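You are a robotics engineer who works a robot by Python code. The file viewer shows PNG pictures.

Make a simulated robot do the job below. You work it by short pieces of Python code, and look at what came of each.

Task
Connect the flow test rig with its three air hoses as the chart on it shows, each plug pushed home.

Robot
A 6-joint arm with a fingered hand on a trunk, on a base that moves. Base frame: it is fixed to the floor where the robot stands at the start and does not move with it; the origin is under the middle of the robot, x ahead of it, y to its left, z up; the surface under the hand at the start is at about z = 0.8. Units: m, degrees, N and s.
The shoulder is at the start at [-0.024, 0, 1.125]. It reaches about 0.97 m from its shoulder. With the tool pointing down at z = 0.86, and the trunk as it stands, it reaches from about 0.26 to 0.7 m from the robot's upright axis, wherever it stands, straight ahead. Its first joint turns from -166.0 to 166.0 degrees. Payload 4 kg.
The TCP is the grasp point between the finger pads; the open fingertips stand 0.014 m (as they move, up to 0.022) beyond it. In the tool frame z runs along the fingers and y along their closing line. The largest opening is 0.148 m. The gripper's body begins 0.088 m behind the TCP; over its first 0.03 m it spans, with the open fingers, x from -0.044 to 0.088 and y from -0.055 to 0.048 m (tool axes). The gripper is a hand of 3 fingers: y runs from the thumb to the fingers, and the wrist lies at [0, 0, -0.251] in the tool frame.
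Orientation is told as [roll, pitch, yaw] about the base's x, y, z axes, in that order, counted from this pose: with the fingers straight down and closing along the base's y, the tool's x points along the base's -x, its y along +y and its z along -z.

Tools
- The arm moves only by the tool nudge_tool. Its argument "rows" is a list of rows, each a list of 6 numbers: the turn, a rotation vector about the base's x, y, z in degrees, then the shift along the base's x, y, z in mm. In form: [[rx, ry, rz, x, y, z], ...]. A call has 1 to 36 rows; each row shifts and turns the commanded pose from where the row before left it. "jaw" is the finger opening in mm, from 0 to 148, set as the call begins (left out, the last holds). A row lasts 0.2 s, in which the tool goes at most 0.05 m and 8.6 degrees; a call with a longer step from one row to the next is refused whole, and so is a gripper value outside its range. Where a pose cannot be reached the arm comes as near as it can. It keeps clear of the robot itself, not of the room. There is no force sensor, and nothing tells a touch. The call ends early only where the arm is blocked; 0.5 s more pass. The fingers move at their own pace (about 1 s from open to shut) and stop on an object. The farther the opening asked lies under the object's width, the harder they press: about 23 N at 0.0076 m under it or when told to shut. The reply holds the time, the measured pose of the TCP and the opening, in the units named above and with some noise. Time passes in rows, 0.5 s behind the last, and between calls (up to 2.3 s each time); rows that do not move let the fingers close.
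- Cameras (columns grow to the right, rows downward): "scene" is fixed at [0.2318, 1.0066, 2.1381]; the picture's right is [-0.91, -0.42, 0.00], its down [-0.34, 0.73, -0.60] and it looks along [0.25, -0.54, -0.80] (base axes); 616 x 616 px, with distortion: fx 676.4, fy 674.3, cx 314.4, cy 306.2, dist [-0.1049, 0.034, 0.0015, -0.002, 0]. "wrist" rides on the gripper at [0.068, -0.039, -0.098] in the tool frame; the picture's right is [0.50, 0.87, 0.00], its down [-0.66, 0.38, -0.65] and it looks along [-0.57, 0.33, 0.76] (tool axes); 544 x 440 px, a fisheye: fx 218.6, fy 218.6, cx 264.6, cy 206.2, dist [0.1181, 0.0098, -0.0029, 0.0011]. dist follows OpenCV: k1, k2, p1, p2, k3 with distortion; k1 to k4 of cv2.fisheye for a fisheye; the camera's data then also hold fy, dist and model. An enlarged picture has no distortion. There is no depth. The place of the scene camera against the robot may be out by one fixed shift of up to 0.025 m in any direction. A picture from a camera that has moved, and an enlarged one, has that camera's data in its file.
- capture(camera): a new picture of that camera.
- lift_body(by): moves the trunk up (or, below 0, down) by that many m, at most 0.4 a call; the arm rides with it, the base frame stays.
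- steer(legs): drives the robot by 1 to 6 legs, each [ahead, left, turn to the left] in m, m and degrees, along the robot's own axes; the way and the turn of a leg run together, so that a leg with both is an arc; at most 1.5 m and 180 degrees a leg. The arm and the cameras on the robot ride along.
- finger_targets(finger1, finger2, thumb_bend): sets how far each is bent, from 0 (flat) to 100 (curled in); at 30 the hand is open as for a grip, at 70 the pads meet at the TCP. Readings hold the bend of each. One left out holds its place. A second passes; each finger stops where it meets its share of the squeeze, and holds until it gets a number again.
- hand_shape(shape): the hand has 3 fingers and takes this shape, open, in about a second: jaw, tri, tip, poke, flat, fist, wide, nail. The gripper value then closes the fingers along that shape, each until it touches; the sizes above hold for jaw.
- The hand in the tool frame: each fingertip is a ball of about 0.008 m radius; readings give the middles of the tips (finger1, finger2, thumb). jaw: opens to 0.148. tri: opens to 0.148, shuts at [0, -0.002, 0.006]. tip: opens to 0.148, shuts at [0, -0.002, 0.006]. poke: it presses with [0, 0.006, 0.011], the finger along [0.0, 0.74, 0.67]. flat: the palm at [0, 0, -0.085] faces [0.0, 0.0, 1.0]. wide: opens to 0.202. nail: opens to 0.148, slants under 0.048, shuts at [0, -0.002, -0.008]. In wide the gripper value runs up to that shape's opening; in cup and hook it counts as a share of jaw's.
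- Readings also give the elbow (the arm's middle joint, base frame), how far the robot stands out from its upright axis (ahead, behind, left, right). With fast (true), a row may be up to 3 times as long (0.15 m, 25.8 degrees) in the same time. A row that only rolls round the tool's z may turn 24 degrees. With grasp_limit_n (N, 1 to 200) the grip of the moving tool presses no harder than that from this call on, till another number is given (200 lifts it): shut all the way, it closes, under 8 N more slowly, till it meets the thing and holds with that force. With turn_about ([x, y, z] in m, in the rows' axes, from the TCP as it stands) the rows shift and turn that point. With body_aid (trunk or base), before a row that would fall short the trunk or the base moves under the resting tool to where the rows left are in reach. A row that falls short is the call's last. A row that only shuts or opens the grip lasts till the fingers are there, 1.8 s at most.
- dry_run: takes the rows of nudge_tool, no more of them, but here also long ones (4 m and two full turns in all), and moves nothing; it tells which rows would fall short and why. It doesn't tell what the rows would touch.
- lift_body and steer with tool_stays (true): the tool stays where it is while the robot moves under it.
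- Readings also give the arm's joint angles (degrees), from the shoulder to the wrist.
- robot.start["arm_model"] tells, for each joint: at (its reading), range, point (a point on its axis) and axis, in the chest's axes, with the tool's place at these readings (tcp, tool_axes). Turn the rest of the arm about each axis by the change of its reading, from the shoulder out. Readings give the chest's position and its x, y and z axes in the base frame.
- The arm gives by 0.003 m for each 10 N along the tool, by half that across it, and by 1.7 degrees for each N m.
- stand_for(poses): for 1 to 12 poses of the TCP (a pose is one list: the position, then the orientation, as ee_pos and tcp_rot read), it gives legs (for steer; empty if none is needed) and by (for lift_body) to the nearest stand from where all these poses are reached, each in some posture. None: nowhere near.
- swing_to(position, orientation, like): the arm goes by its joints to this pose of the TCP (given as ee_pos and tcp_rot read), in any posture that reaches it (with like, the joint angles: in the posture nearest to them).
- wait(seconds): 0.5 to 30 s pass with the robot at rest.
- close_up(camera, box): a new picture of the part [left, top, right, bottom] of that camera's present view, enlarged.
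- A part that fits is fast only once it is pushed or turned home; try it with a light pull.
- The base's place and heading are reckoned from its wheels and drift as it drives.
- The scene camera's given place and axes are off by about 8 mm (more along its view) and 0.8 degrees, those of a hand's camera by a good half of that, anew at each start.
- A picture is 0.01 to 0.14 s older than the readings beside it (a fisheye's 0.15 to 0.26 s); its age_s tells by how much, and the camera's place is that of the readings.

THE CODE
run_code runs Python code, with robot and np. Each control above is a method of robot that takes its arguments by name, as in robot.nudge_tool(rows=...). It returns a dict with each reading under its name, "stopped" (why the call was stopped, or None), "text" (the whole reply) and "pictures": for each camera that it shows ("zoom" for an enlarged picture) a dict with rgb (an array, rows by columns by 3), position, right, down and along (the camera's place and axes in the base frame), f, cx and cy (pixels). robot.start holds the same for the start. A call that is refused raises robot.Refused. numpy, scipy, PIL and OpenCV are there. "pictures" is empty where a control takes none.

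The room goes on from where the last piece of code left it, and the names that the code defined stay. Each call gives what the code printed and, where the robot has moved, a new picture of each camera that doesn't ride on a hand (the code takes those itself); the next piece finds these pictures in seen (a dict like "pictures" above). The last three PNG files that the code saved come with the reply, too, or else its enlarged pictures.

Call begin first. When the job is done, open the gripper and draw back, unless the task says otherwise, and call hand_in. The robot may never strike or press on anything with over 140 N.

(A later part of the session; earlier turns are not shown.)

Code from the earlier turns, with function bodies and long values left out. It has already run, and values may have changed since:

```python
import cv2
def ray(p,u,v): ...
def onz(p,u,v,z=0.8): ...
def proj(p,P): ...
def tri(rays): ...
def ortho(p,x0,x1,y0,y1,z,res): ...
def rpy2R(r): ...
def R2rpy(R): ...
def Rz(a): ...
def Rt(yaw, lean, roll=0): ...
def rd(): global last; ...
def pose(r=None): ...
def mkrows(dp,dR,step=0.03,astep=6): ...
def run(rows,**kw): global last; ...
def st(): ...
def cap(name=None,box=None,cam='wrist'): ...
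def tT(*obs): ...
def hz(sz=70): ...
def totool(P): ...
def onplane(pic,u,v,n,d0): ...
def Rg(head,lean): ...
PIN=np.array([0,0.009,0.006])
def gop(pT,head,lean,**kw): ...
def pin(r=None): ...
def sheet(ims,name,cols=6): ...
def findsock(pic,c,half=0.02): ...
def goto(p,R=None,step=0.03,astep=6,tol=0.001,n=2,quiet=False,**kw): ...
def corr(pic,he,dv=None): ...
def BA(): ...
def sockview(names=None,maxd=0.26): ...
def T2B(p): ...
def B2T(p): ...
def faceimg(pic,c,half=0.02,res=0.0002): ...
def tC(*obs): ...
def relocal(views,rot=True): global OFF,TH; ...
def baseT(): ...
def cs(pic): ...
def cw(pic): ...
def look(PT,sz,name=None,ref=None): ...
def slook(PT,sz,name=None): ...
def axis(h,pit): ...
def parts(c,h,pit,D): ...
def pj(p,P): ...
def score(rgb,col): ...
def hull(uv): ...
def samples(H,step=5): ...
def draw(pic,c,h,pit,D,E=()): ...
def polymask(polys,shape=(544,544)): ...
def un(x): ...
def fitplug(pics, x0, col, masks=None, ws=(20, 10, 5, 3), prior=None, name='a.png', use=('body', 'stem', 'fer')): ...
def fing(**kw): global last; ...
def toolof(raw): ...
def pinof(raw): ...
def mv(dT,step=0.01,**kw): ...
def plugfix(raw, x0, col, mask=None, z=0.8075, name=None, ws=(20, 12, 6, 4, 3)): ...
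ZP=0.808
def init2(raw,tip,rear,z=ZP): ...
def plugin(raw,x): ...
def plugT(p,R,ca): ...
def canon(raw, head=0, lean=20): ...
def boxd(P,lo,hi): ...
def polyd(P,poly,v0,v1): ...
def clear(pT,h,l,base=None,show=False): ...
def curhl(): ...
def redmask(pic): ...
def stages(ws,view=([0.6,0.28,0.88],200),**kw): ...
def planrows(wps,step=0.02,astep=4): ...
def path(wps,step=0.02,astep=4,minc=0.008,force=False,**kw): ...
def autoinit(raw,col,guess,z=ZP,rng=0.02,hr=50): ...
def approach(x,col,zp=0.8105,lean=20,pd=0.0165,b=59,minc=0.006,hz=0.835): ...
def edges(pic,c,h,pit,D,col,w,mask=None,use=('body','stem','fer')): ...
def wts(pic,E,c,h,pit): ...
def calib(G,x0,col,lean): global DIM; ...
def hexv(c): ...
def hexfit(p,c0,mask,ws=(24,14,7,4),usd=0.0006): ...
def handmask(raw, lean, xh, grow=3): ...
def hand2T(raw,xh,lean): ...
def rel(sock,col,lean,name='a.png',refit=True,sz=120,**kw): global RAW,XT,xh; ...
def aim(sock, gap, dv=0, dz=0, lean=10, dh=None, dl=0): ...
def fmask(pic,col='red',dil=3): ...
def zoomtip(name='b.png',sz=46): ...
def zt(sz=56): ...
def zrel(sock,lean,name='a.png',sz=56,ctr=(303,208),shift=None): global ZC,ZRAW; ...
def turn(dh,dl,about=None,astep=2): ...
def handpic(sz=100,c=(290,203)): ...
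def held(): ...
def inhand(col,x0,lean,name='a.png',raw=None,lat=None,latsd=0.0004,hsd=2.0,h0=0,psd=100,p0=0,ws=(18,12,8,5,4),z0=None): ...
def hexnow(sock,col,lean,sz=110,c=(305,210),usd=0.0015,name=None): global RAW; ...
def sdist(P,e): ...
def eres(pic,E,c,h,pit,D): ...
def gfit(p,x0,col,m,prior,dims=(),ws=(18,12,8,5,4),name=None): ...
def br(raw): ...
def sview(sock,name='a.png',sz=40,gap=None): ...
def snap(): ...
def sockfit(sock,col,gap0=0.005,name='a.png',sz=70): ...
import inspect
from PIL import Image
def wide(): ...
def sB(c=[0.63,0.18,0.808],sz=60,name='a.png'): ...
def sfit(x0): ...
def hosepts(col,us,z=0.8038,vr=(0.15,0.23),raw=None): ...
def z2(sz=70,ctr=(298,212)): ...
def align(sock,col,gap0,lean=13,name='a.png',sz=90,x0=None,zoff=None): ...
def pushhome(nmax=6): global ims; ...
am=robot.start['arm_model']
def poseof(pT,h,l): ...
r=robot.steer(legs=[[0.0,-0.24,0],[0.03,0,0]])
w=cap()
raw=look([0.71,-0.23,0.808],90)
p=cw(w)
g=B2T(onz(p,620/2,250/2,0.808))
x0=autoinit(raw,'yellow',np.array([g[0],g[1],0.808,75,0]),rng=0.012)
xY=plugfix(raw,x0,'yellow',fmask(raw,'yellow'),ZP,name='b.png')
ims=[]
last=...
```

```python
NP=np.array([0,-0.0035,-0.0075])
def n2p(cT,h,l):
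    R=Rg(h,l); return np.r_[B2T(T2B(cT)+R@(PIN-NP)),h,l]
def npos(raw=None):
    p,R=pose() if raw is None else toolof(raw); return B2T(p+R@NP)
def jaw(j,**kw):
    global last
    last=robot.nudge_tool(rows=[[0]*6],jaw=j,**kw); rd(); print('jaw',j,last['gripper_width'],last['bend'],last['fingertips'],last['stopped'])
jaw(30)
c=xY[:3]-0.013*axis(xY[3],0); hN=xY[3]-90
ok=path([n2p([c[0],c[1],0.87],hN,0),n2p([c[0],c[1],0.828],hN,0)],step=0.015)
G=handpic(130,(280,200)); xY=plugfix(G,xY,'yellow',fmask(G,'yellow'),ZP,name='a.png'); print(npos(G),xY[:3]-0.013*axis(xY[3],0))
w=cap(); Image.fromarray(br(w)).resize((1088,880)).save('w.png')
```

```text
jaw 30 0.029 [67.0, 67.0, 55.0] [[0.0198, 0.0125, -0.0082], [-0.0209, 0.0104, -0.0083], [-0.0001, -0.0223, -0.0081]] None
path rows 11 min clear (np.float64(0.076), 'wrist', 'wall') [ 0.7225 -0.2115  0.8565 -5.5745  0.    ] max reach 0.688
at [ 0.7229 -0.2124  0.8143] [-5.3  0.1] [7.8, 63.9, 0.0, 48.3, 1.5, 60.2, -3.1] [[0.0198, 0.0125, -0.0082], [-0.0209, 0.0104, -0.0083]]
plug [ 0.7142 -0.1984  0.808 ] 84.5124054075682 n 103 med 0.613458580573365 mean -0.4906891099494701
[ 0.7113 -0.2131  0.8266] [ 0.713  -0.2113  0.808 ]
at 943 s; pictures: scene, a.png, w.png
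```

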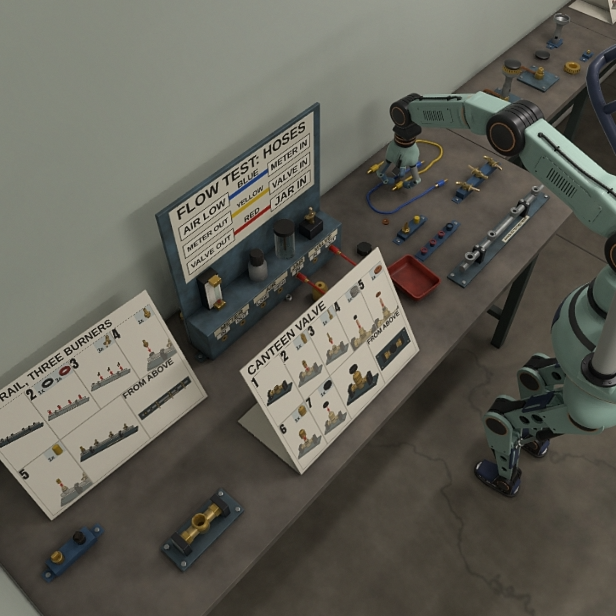

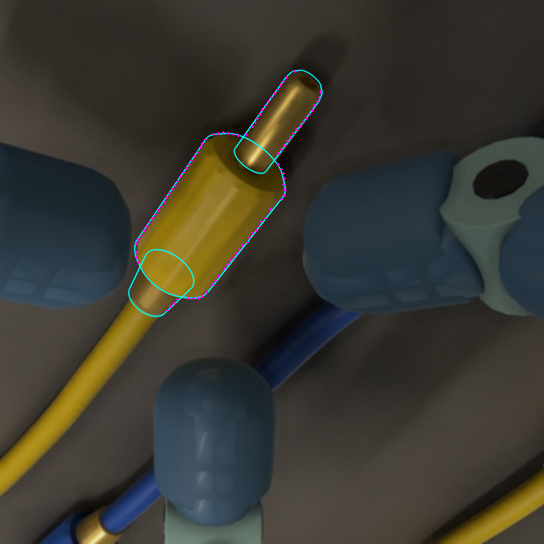

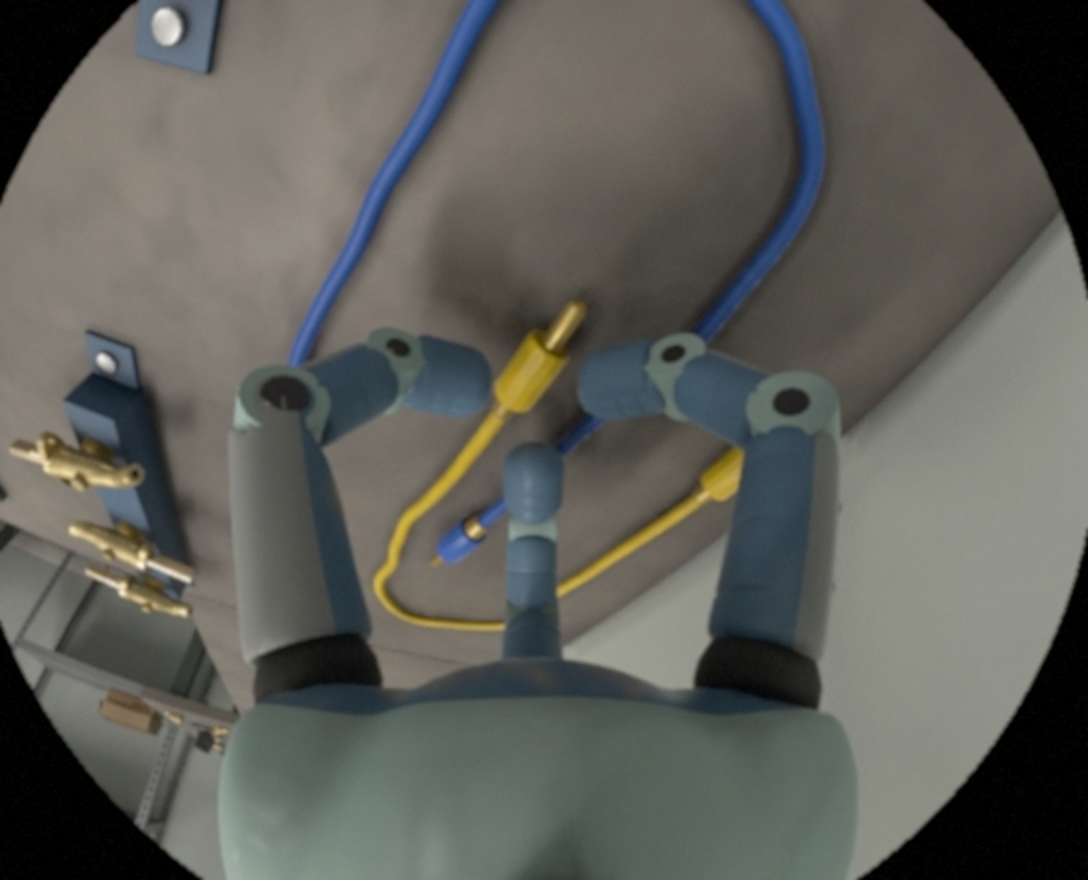

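```python
p=cw(w)
for uv in [(750,280),(705,335),(580,430),(500,510)]: print(B2T(onz(p,uv[0]/2-0.25,uv[1]/2-0.25,0.8038)))
d=xY[:3]-0.013*axis(xY[3],0)-npos(G); d[2]=-0.011; print(d)
mv(d,0.004)
G=handpic(130,(280,200)); xY=plugfix(G,xY,'yellow',fmask(G,'yellow'),ZP,name='a.png'); print(npos(G),npos(),xY[:3]-0.013*axis(xY[3],0))
x,im,n,pr=gfit(cw(G),xY,'yellow',fmask(G,'yellow'),lambda x:[x[4]/0.5],ws=(8,5,4)); print(x)
```

```text
[ 0.7594 -0.153   0.8038]
[ 0.759  -0.1755  0.8038]
[ 0.7426 -0.2302  0.8038]
[ 0.7347 -0.29    0.8038]
[ 0.0017  0.0018 -0.011 ]
plug [ 0.7133 -0.198   0.808 ] 84.75459173683099 n 104 med 0.6224801487147005 mean -0.17543957792820863
[ 0.712  -0.2106  0.8167] [ 0.7124 -0.2095  0.8157] [ 0.7121 -0.2109  0.808 ]
[ 0.7139 -0.1994  0.8061 84.6038  0.0695]
at 945 s; pictures: scene, a.png
```

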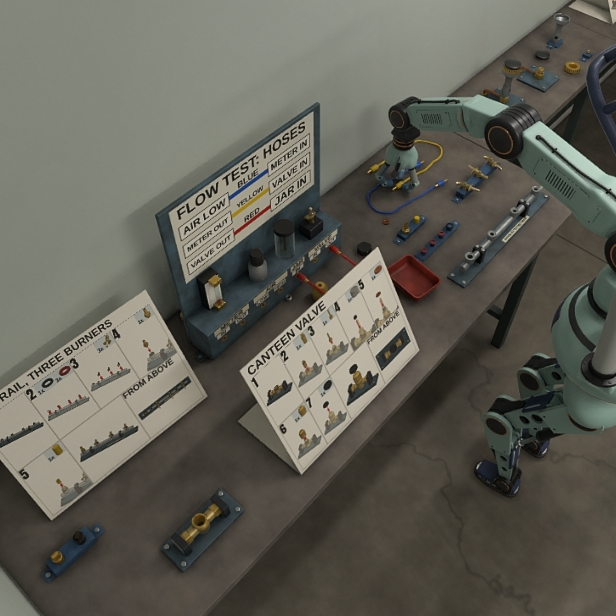

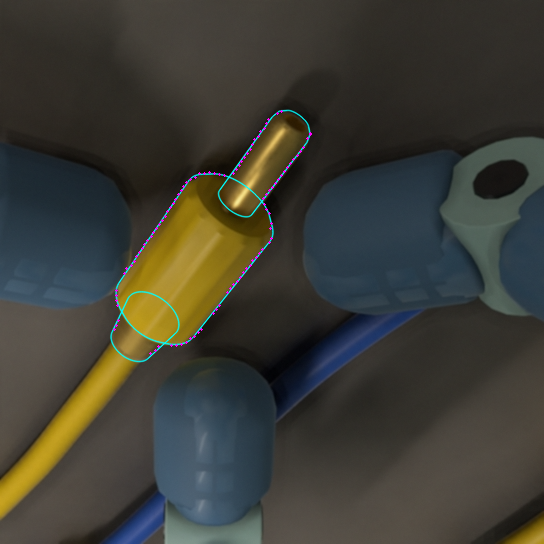

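```python
ims=[]
def ns(): ims.append(br(handpic(130,(275,205)))); print(npos(),last['gripper_width'],last['fingertips'])
mv([0.0003,-0.0008,-0.006],0.003); ns()
mv([0,0,-0.002],0.002); ns()
mv([0,0,-0.0012],0.002); ns()
jaw(0,grasp_limit_n=8); ns()
mv([0,0,0.008],0.004); ns()
mv([0,0,0.016],0.008); ns()
sheet(ims,'a.png',3)
```

```text
[ 0.7122 -0.2093  0.8103] 0.029 [[0.0198, 0.0125, -0.0082], [-0.0209, 0.0104, -0.0083], [-0.0001, -0.0223, -0.0081]]
[ 0.7127 -0.2109  0.8078] 0.029 [[0.0198, 0.0125, -0.0082], [-0.0197, 0.012, -0.0086], [-0.0001, -0.0223, -0.0081]]
[ 0.7126 -0.2102  0.8069] 0.0298 [[0.0198, 0.0125, -0.0082], [-0.0199, 0.0106, -0.0079], [-0.0001, -0.0223, -0.0081]]
jaw 0 0.0176 [72.0, 73.0, 58.0] [[0.0102, 0.0092, -0.0087], [-0.0109, 0.0067, -0.0114], [-0.0004, -0.0176, -0.0086]] None
[ 0.7115 -0.2088  0.8081] 0.0176 [[0.0102, 0.0092, -0.0087], [-0.0109, 0.0067, -0.0114], [-0.0004, -0.0176, -0.0086]]
[ 0.7135 -0.2095  0.8147] 0.0162 [[0.0121, 0.0091, -0.0084], [-0.0117, 0.0063, -0.0093], [-0.0004, -0.0176, -0.0086]]
[ 0.7146 -0.2095  0.8295] 0.0162 [[0.0121, 0.0091, -0.0084], [-0.0117, 0.0063, -0.0093], [-0.0004, -0.0176, -0.0086]]
at 952 s; pictures: scene, a.png
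```

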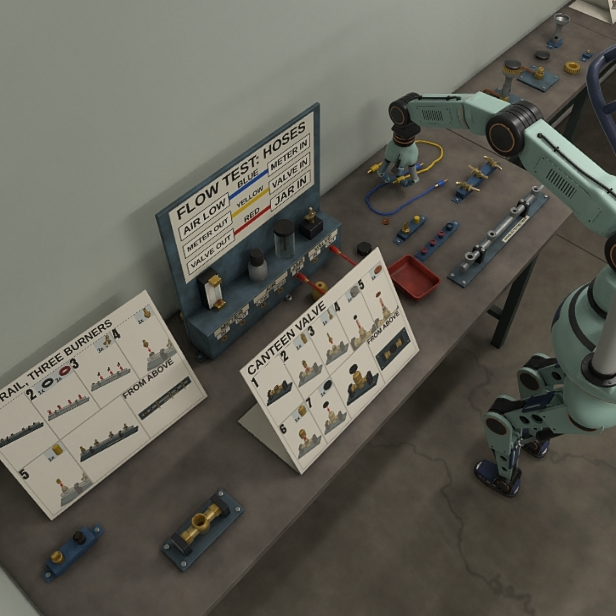

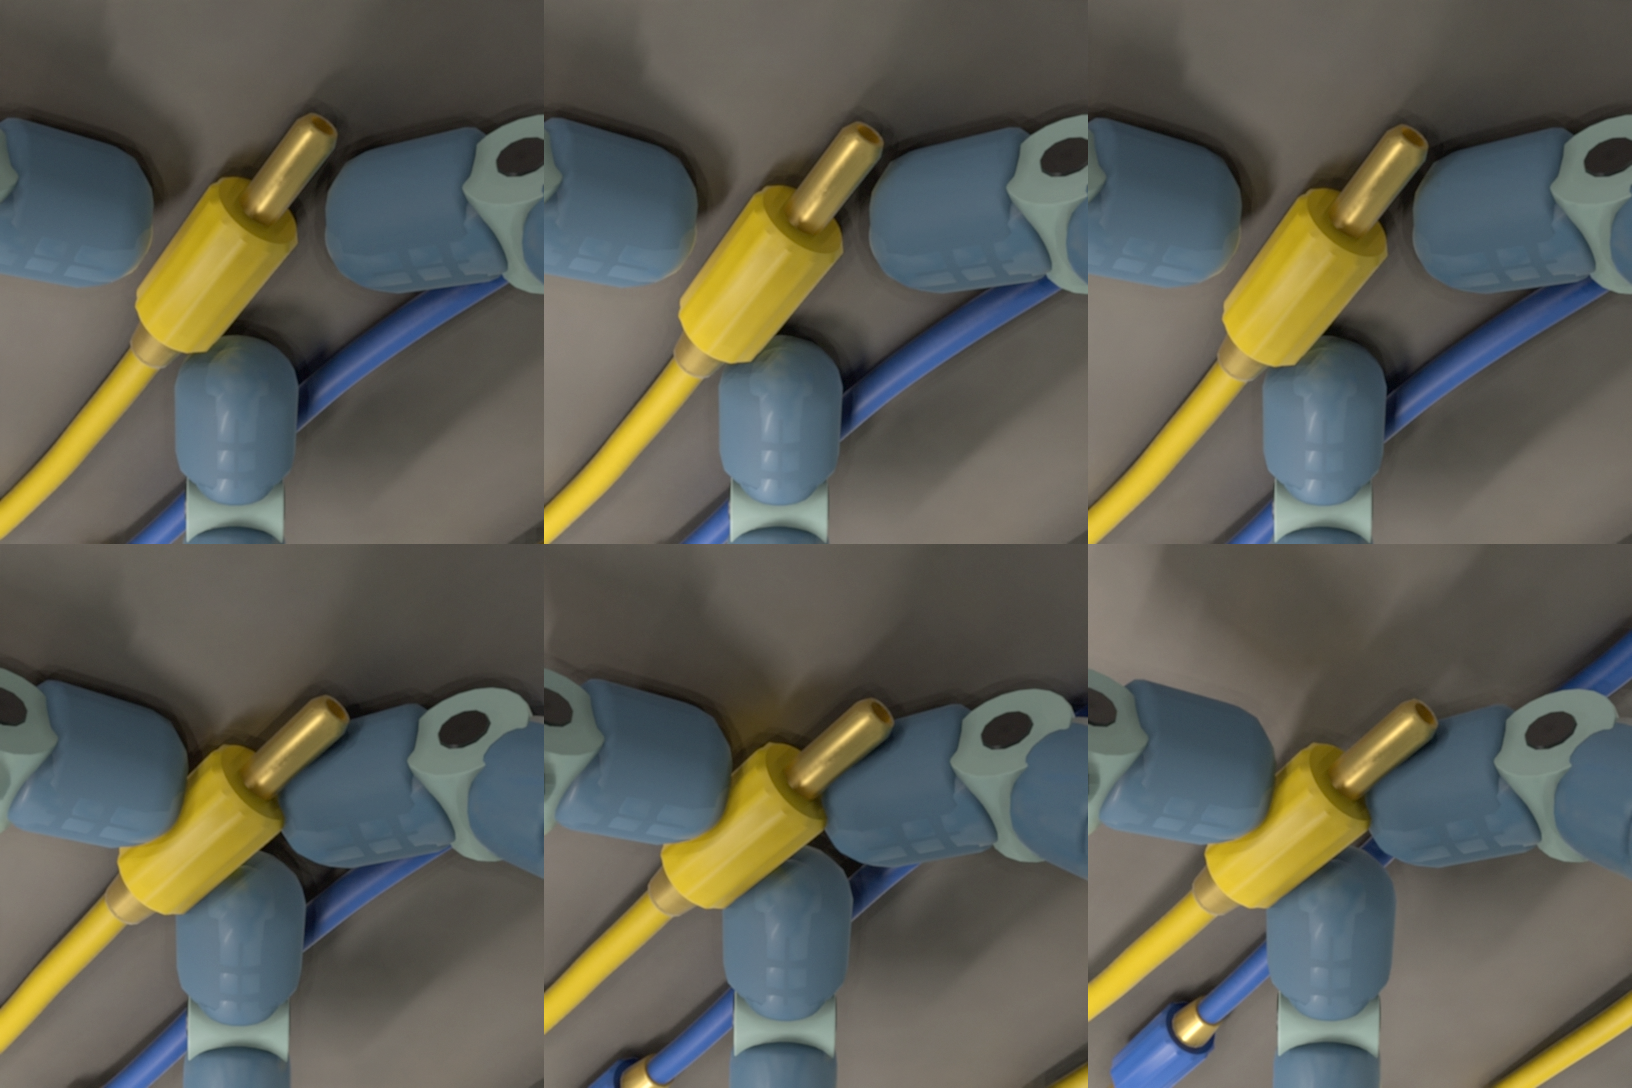

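```python
def nstage(ws,view=([0.72,-0.3,0.95],200),step=0.012,astep=2.5,minc=0.008,name='a.png'):
    a=[];b=[];ok=True
    for q in ws:
        ok=path([n2p(q[:3],q[3],q[4])],step=step,astep=astep,minc=minc)
        a.append(cv2.resize(br(slook(*view)),(500,500))); b.append(cv2.resize(br(handpic(150,(275,205))),(500,500)))
        print('  w',last['gripper_width'])
        if not ok or last['gripper_width']<0.011: print('ABORT'); ok=False; break
    sheet(a+b,name,len(a)); return ok
nstage([[0.705,-0.24,0.90,-5,3],[0.705,-0.31,0.99,-5,12],[0.72,-0.36,1.08,-5,22]])
```

```text
path rows 7 min clear (np.float64(0.075), 'wrist', 'wall') [ 0.7258 -0.215   0.8262 -5.2892  0.5143] max reach 0.689
at [ 0.7173 -0.2415  0.8873] [-5.2  2.8] [10.5, 54.4, 0.0, 55.5, 2.0, 59.8, -6.0] [[0.0121, 0.0091, -0.0084], [-0.0117, 0.0063, -0.0093]]
  w 0.0161
path rows 10 min clear (np.float64(0.094), 'palm', 'wall') [ 0.7175 -0.2485  0.8966 -5.2137  3.72  ] max reach 0.671
at [ 0.7176 -0.3136  0.9795] [-4.7 12.3] [17.2, 43.9, 0.0, 62.2, 5.6, 54.6, -14.9] [[0.0114, 0.0096, -0.0094], [-0.0117, 0.0063, -0.0093]]
  w 0.0159
path rows 9 min clear (np.float64(0.096), 'k1', 'wall') [ 0.7366 -0.3615  1.0722 -5.     22.    ] max reach 0.667
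at [ 0.7369 -0.3588  1.0734] [-5.  21.7] [21.9, 39.5, 0.0, 57.3, 10.4, 55.4, -20.5] [[0.0114, 0.0096, -0.0094], [-0.0117, 0.0063, -0.0093]]
  w 0.0154
at 960 s; pictures: scene, a.png
```

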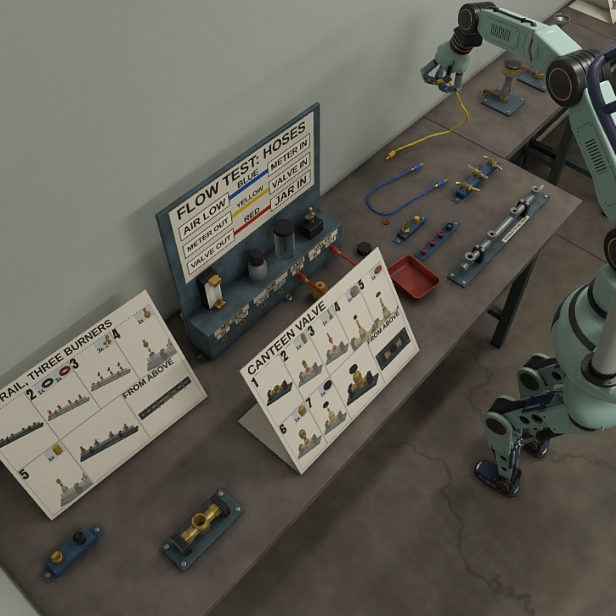

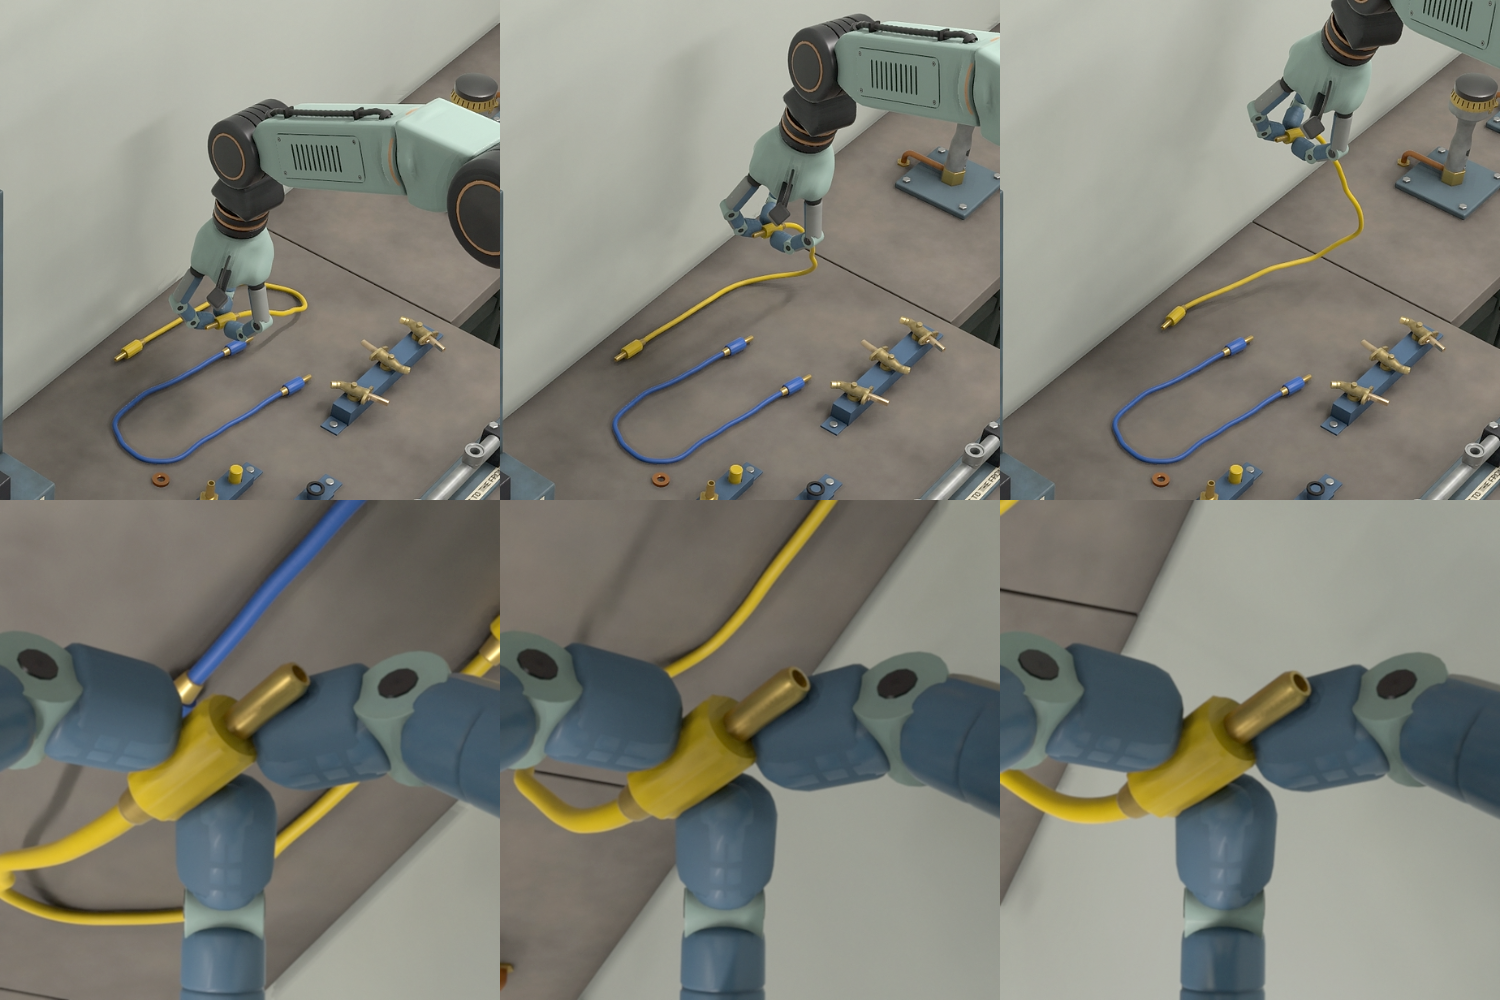

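```python
jaw(0,grasp_limit_n=12)
nstage([[0.745,-0.35,1.19,-5,33],[0.76,-0.30,1.29,-5,43],[0.765,-0.27,1.37,-5,50]],view=([0.74,-0.3,1.05],280))
```

```text
jaw 0 0.0149 [72.0, 73.0, 58.0] [[0.0112, 0.0083, -0.0088], [-0.0099, 0.007, -0.01], [-0.0004, -0.0176, -0.0086]] None
path rows 10 min clear (np.float64(0.08), 'k1', 'wall') [ 0.7628 -0.3516  1.1855 -5.     33.    ] max reach 0.678
at [ 0.7614 -0.3553  1.186 ] [-5. 33.] [22.3, 34.1, 0.0, 52.8, 14.4, 54.8, -21.3] [[0.0112, 0.0083, -0.0088], [-0.0099, 0.007, -0.01]]
  w 0.0147
path rows 10 min clear (np.float64(0.072), 'k1', 'wall') [ 0.7783 -0.3016  1.2887 -5.     43.    ] max reach 0.681
at [ 0.7797 -0.2982  1.2889] [-5.1 43.4] [17.5, 27.4, 0.0, 52.1, 13.1, 51.2, -15.5] [[0.0087, 0.0072, -0.009], [-0.009, 0.006, -0.0114]]
  w 0.0139
path rows 8 min clear (np.float64(0.071), 'k1', 'wall') [ 0.7802 -0.2949  1.2992 -5.1202 44.2256] max reach 0.693
at [ 0.7832 -0.2725  1.3683] [-4.8 50. ] [15.3, 25.0, 0.0, 46.2, 11.3, 52.3, -12.4] [[0.0097, 0.0061, -0.0085], [-0.0092, 0.0052, -0.0123]]
  w 0.0137
at 971 s; pictures: scene, a.png
```

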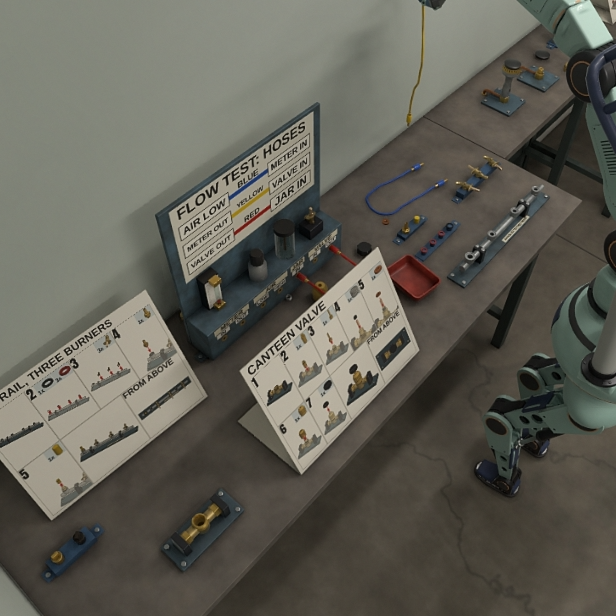

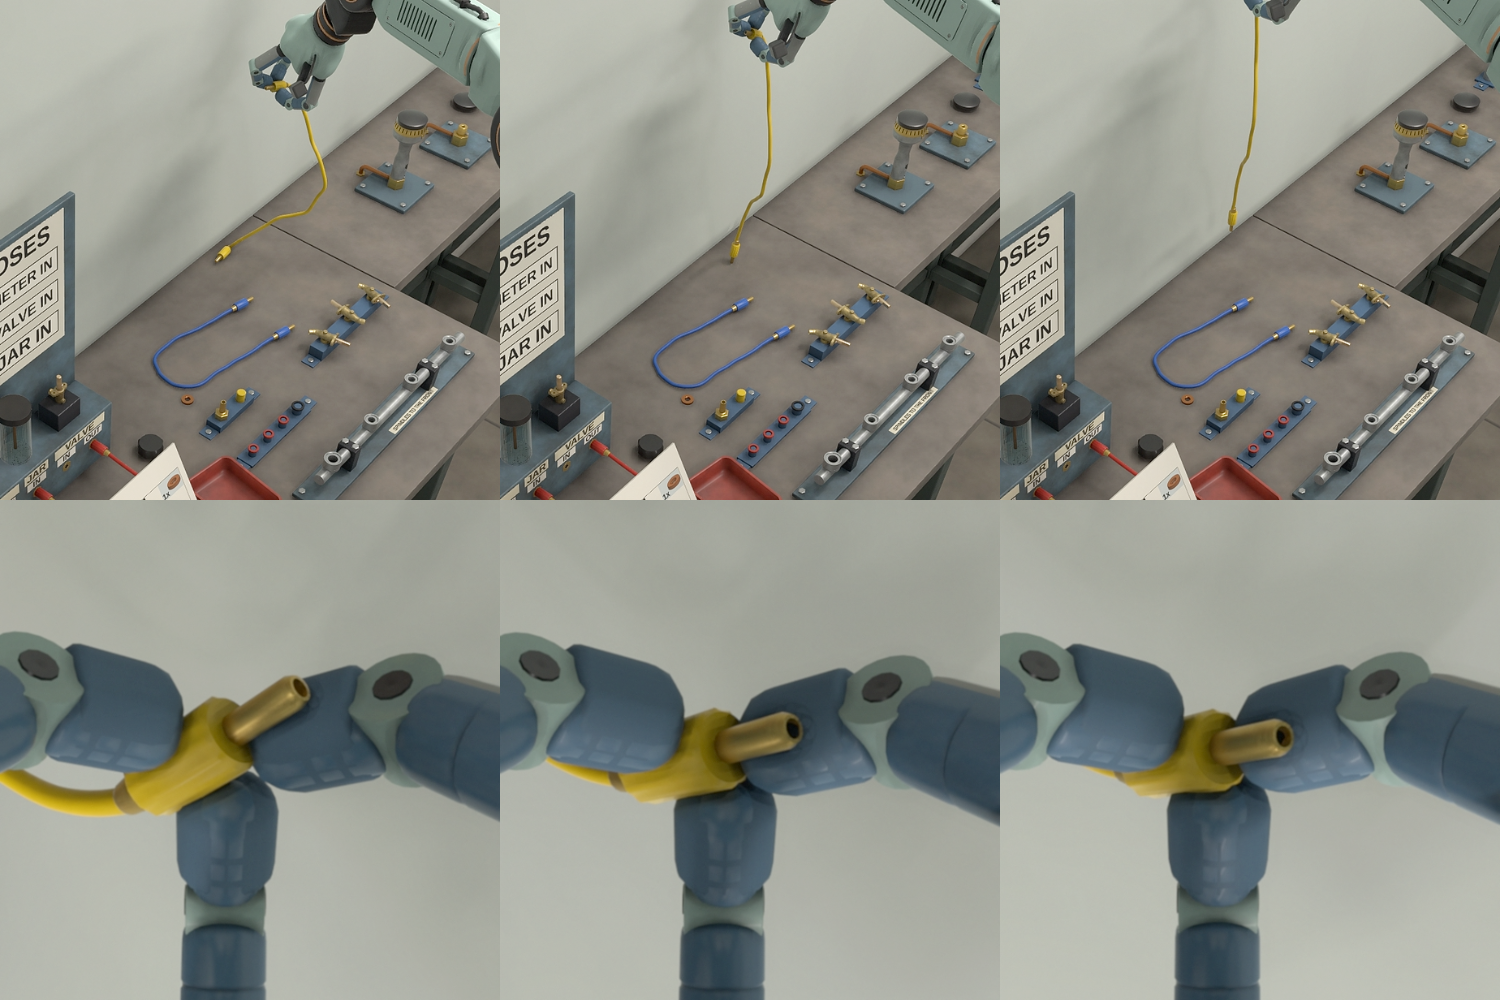

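```python
nstage([[0.69,-0.22,1.42,-2,47],[0.61,-0.14,1.425,0,45]],view=([0.68,-0.2,1.05],300),step=0.015)
```

```text
path rows 7 min clear (np.float64(0.083), 'k1', 'wall') [ 0.7725 -0.2651  1.3757 -4.432  49.5716] max reach 0.689
at [ 0.7084 -0.2204  1.4209] [-2.3 46.7] [12.6, 13.3, 0.0, 54.0, 10.0, 59.3, -10.9] [[0.009, 0.0058, -0.0092], [-0.0111, 0.0061, -0.01]]
  w 0.013
path rows 8 min clear (np.float64(0.156), 'tt', 'wall') [ 0.6984 -0.2104  1.4214 -2.0452 46.4875] max reach 0.669
at [ 0.6306 -0.1409  1.424 ] [ 0.3 44.7] [3.5, -1.1, 0.0, 71.7, 3.5, 57.2, -4.3] [[0.009, 0.0058, -0.0092], [-0.0102, 0.0065, -0.0094]]
  w 0.0133
at 979 s; pictures: scene, a.png
```

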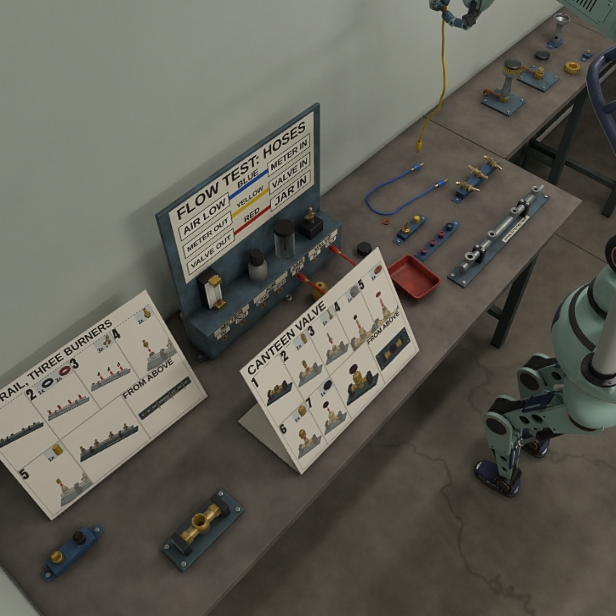

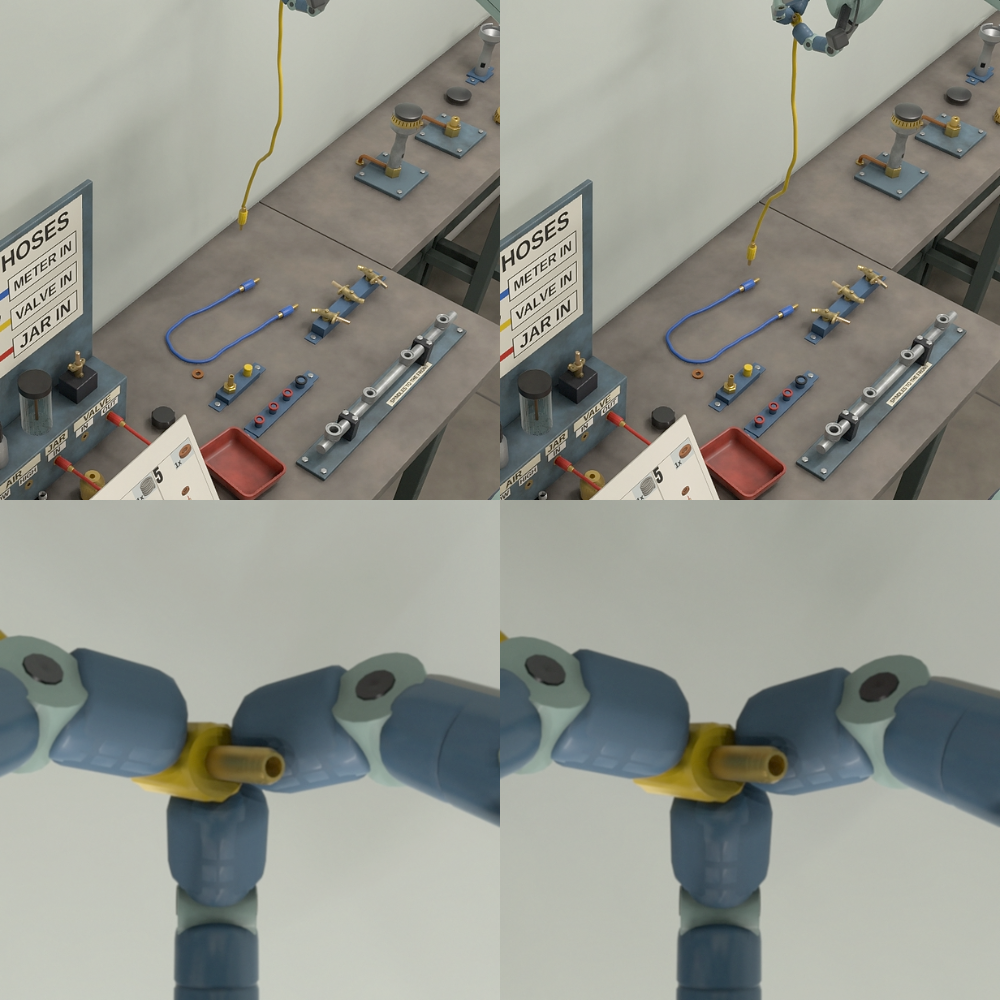

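```python
r=robot.steer(legs=[[0.0,0.50,0]]); rd(); print(r['stopped'],baseT(),npos(),last['gripper_width'])
ims=[]
for i in range(5):
    ims.append(cv2.resize(br(slook([0.6,0.34,1.1],300)),(500,500))); robot.wait(seconds=0.5)
ims.append(cv2.resize(br(handpic(150,(275,205))),(500,500)))
sheet(ims,'a.png',3)
```

```text
None (array([0.055 , 0.3788]), np.float64(0.6626109346053894)) [0.6105 0.3685 1.4259] 0.0138
at 990 s; pictures: scene, a.png
```

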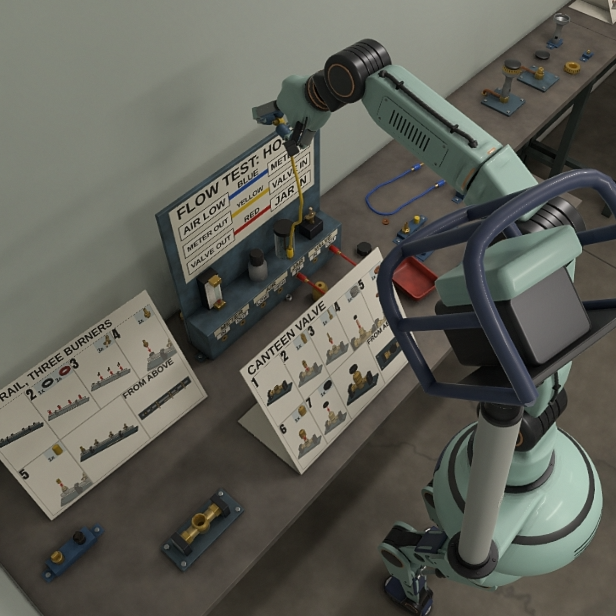

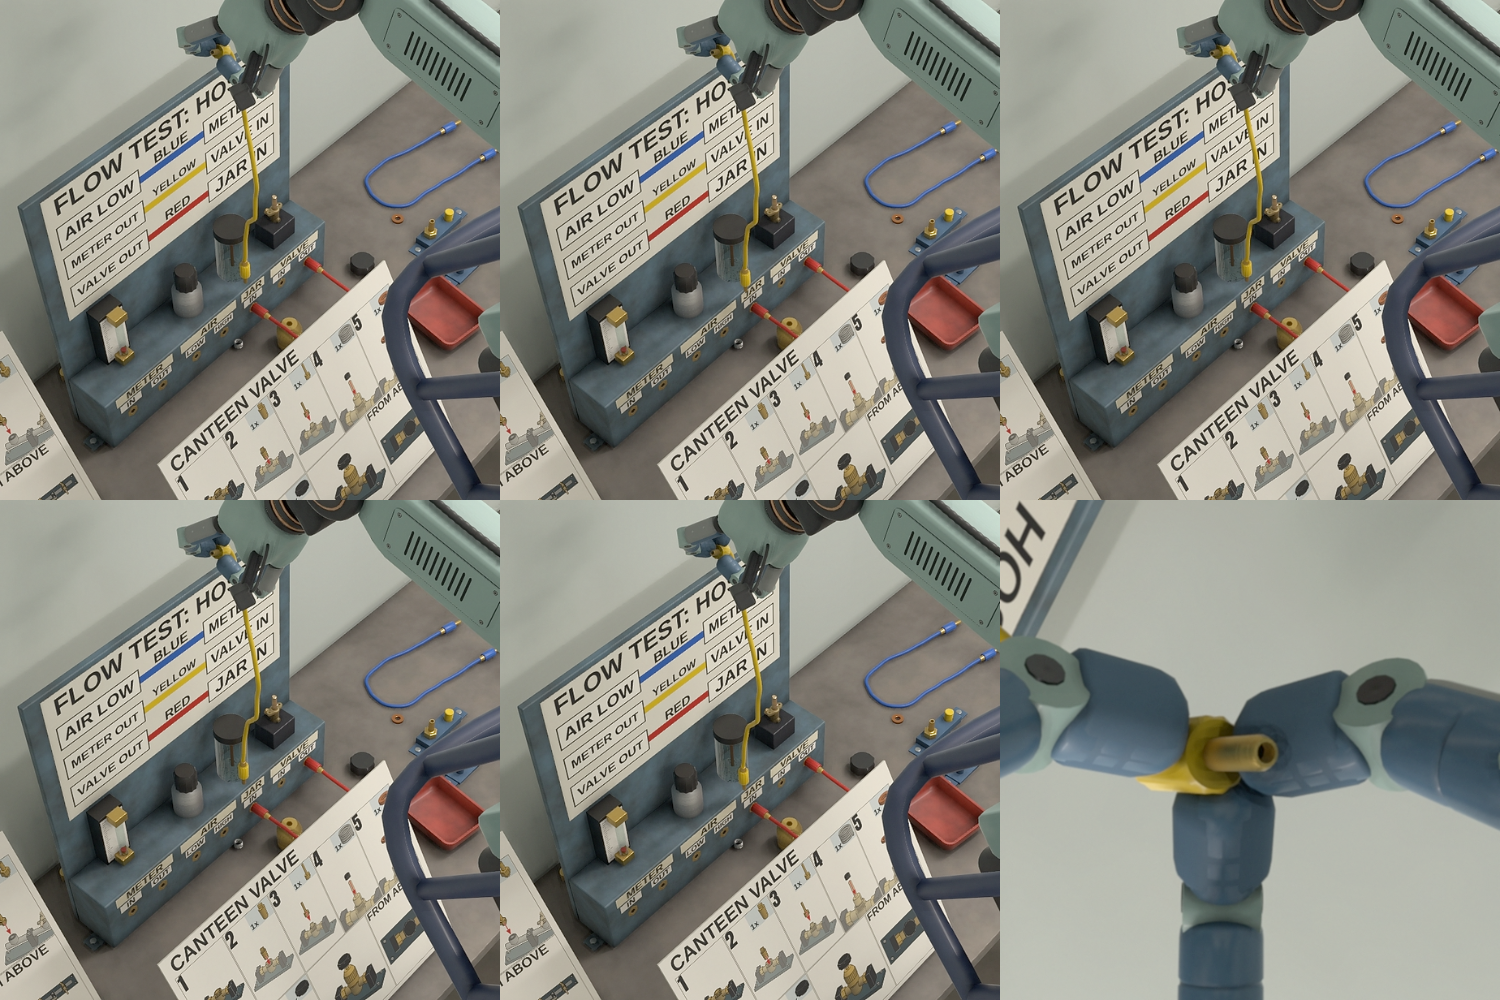

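```python
Z=slook([0.6,0.34,1.1],300); pz=cs(Z)
sc=score(Z['rgb'],'yellow'); s=616/500
for z in (0.92,0.93,0.94,0.95): print(z,B2T(onz(pz,245*s,282*s,z)))
print('hand px',pj(pz,T2B(npos())[None])/s)
for q in [[0.645,0.39,1.33,-5,38],[0.585,0.39,1.24,-10,32],[0.54,0.40,1.16,-15,25],[0.56,0.44,1.06,-28,14],[0.58,0.465,0.95,-42,4],[0.60,0.47,0.83,-55,0]]:
    w_=n2p(q[:3],q[3],q[4]); clear(w_[:3],q[3],q[4],show=True)
```

```text
0.92 [0.6803 0.2708 0.92  ]
0.93 [0.6743 0.2769 0.93  ]
0.94 [0.6682 0.283  0.94  ]
0.95 [0.6621 0.2891 0.95  ]
hand px [[214.919   51.6406]]
reach 0.613 [(np.float64(0.136), 'k1', 'board'), (np.float64(0.138), 'tt', 'board'), (np.float64(0.141), 'k2', 'board')]
reach 0.537 [(np.float64(0.137), 'k1', 'board'), (np.float64(0.142), 'tt', 'board'), (np.float64(0.151), 'k2', 'board')]
reach 0.486 [(np.float64(0.105), 'kt', 'easel'), (np.float64(0.136), 'k2', 'easel'), (np.float64(0.14), 'palm', 'easel')]
reach 0.515 [(np.float64(0.043), 'kt', 'easel'), (np.float64(0.062), 'palm', 'easel'), (np.float64(0.068), 'k2', 'easel')]
reach 0.549 [(np.float64(0.041), 'palm', 'easel'), (np.float64(0.047), 'k1', 'items'), (np.float64(0.052), 'palm2', 'easel')]
reach 0.578 [(np.float64(0.017), 'k1', 'block'), (np.float64(0.027), 'cam', 'block'), (np.float64(0.03), 'palm', 'block')]
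at 993 s; pictures: 1874_zoom.png
```

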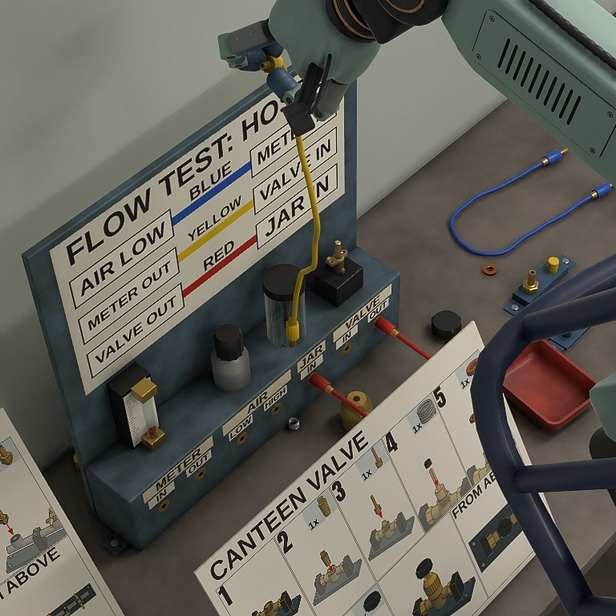

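```python
def plumb(P,view=([0.6,0.34,1.1],300),name='a.png'):
    Z=slook(*view); pz=cs(Z); im=cv2.resize(br(Z),(1232,1232),interpolation=cv2.INTER_CUBIC)
    for z in np.arange(0.8,P[2]+0.001,0.05).tolist()+[P[2]]:
        uv=pj(pz,T2B([P[0],P[1],z])[None])[0]*2; cv2.circle(im,(int(uv[0]),int(uv[1])),3,(0,255,255),-1); cv2.putText(im,'%.2f'%z,(int(uv[0])+6,int(uv[1])),0,0.45,(0,255,255),1)
    Image.fromarray(im).save(name); return Z
Z=plumb(npos())
```

```text
at 995 s; pictures: a.png
```

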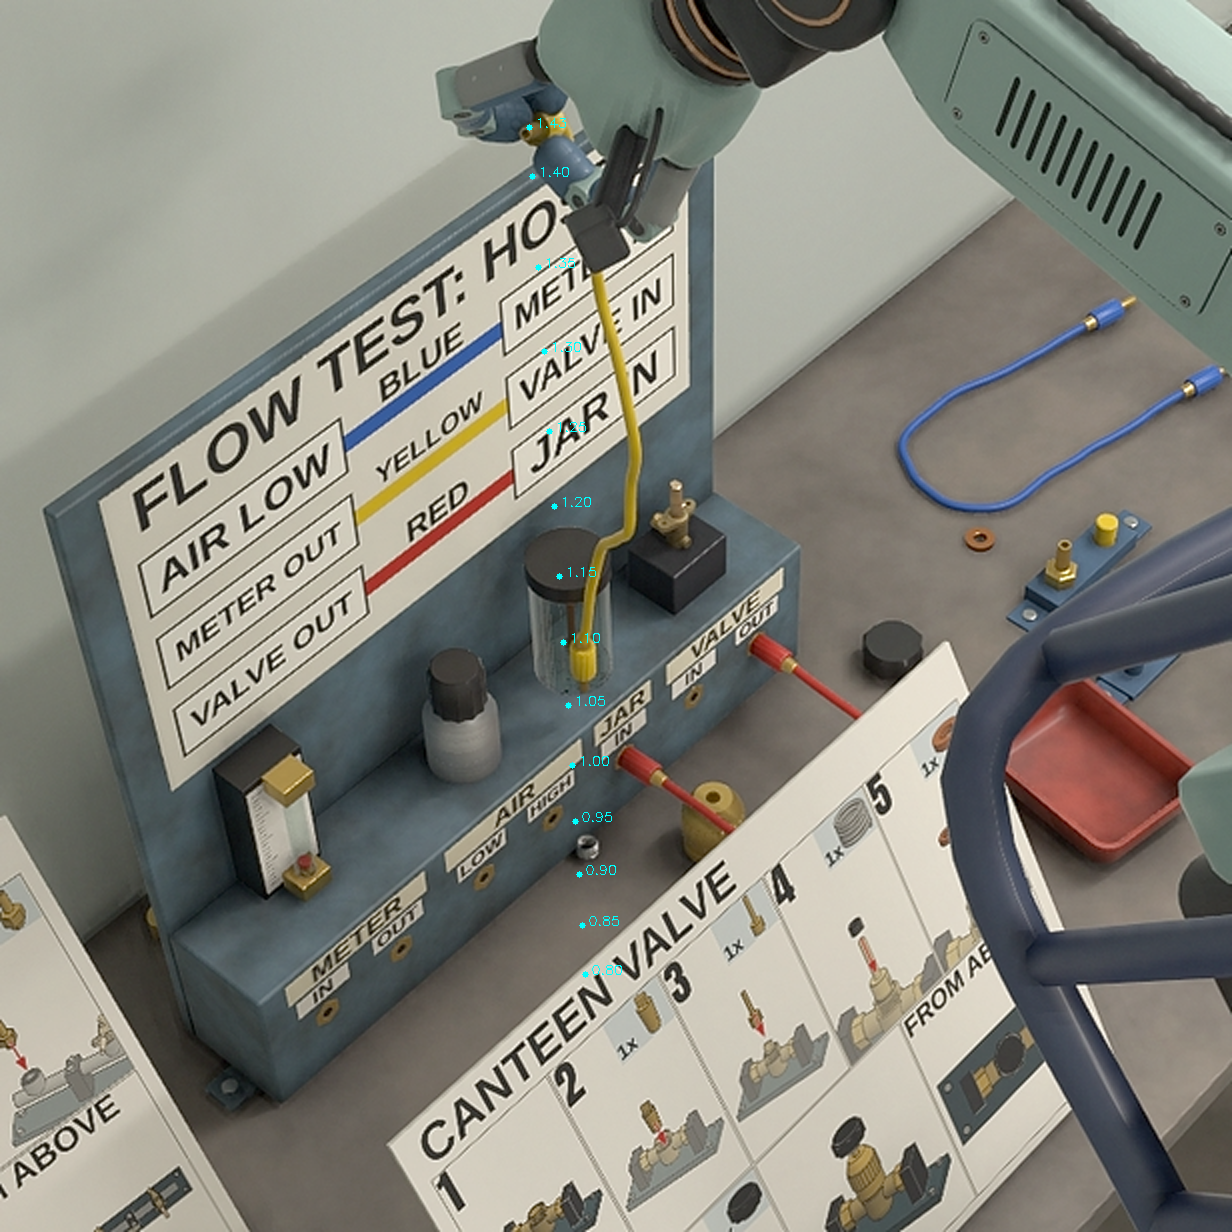

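```python
ok=path([n2p([0.59,0.44,1.42],0,45),n2p([0.59,0.44,1.34],0,45)],step=0.008)
robot.wait(seconds=2); rd(); print(last['gripper_width'])
Z=plumb(npos(),view=([0.6,0.38,1.03],260))
w=cap(); Image.fromarray(br(w)).resize((1088,880)).save('w.png')
```

```text
path rows 20 min clear (np.float64(0.189), 'k1', 'board') [ 0.6084  0.44    1.3393  0.     45.    ] max reach 0.625
at [0.6081 0.4377 1.3388] [-0.1 45.1] [-9.1, -6.4, 0.0, 92.7, -11.6, 42.0, 14.8] [[0.008, 0.0071, -0.0079], [-0.0082, 0.0004, -0.0116]]
0.0066
at 1005 s; pictures: scene, a.png, w.png
```

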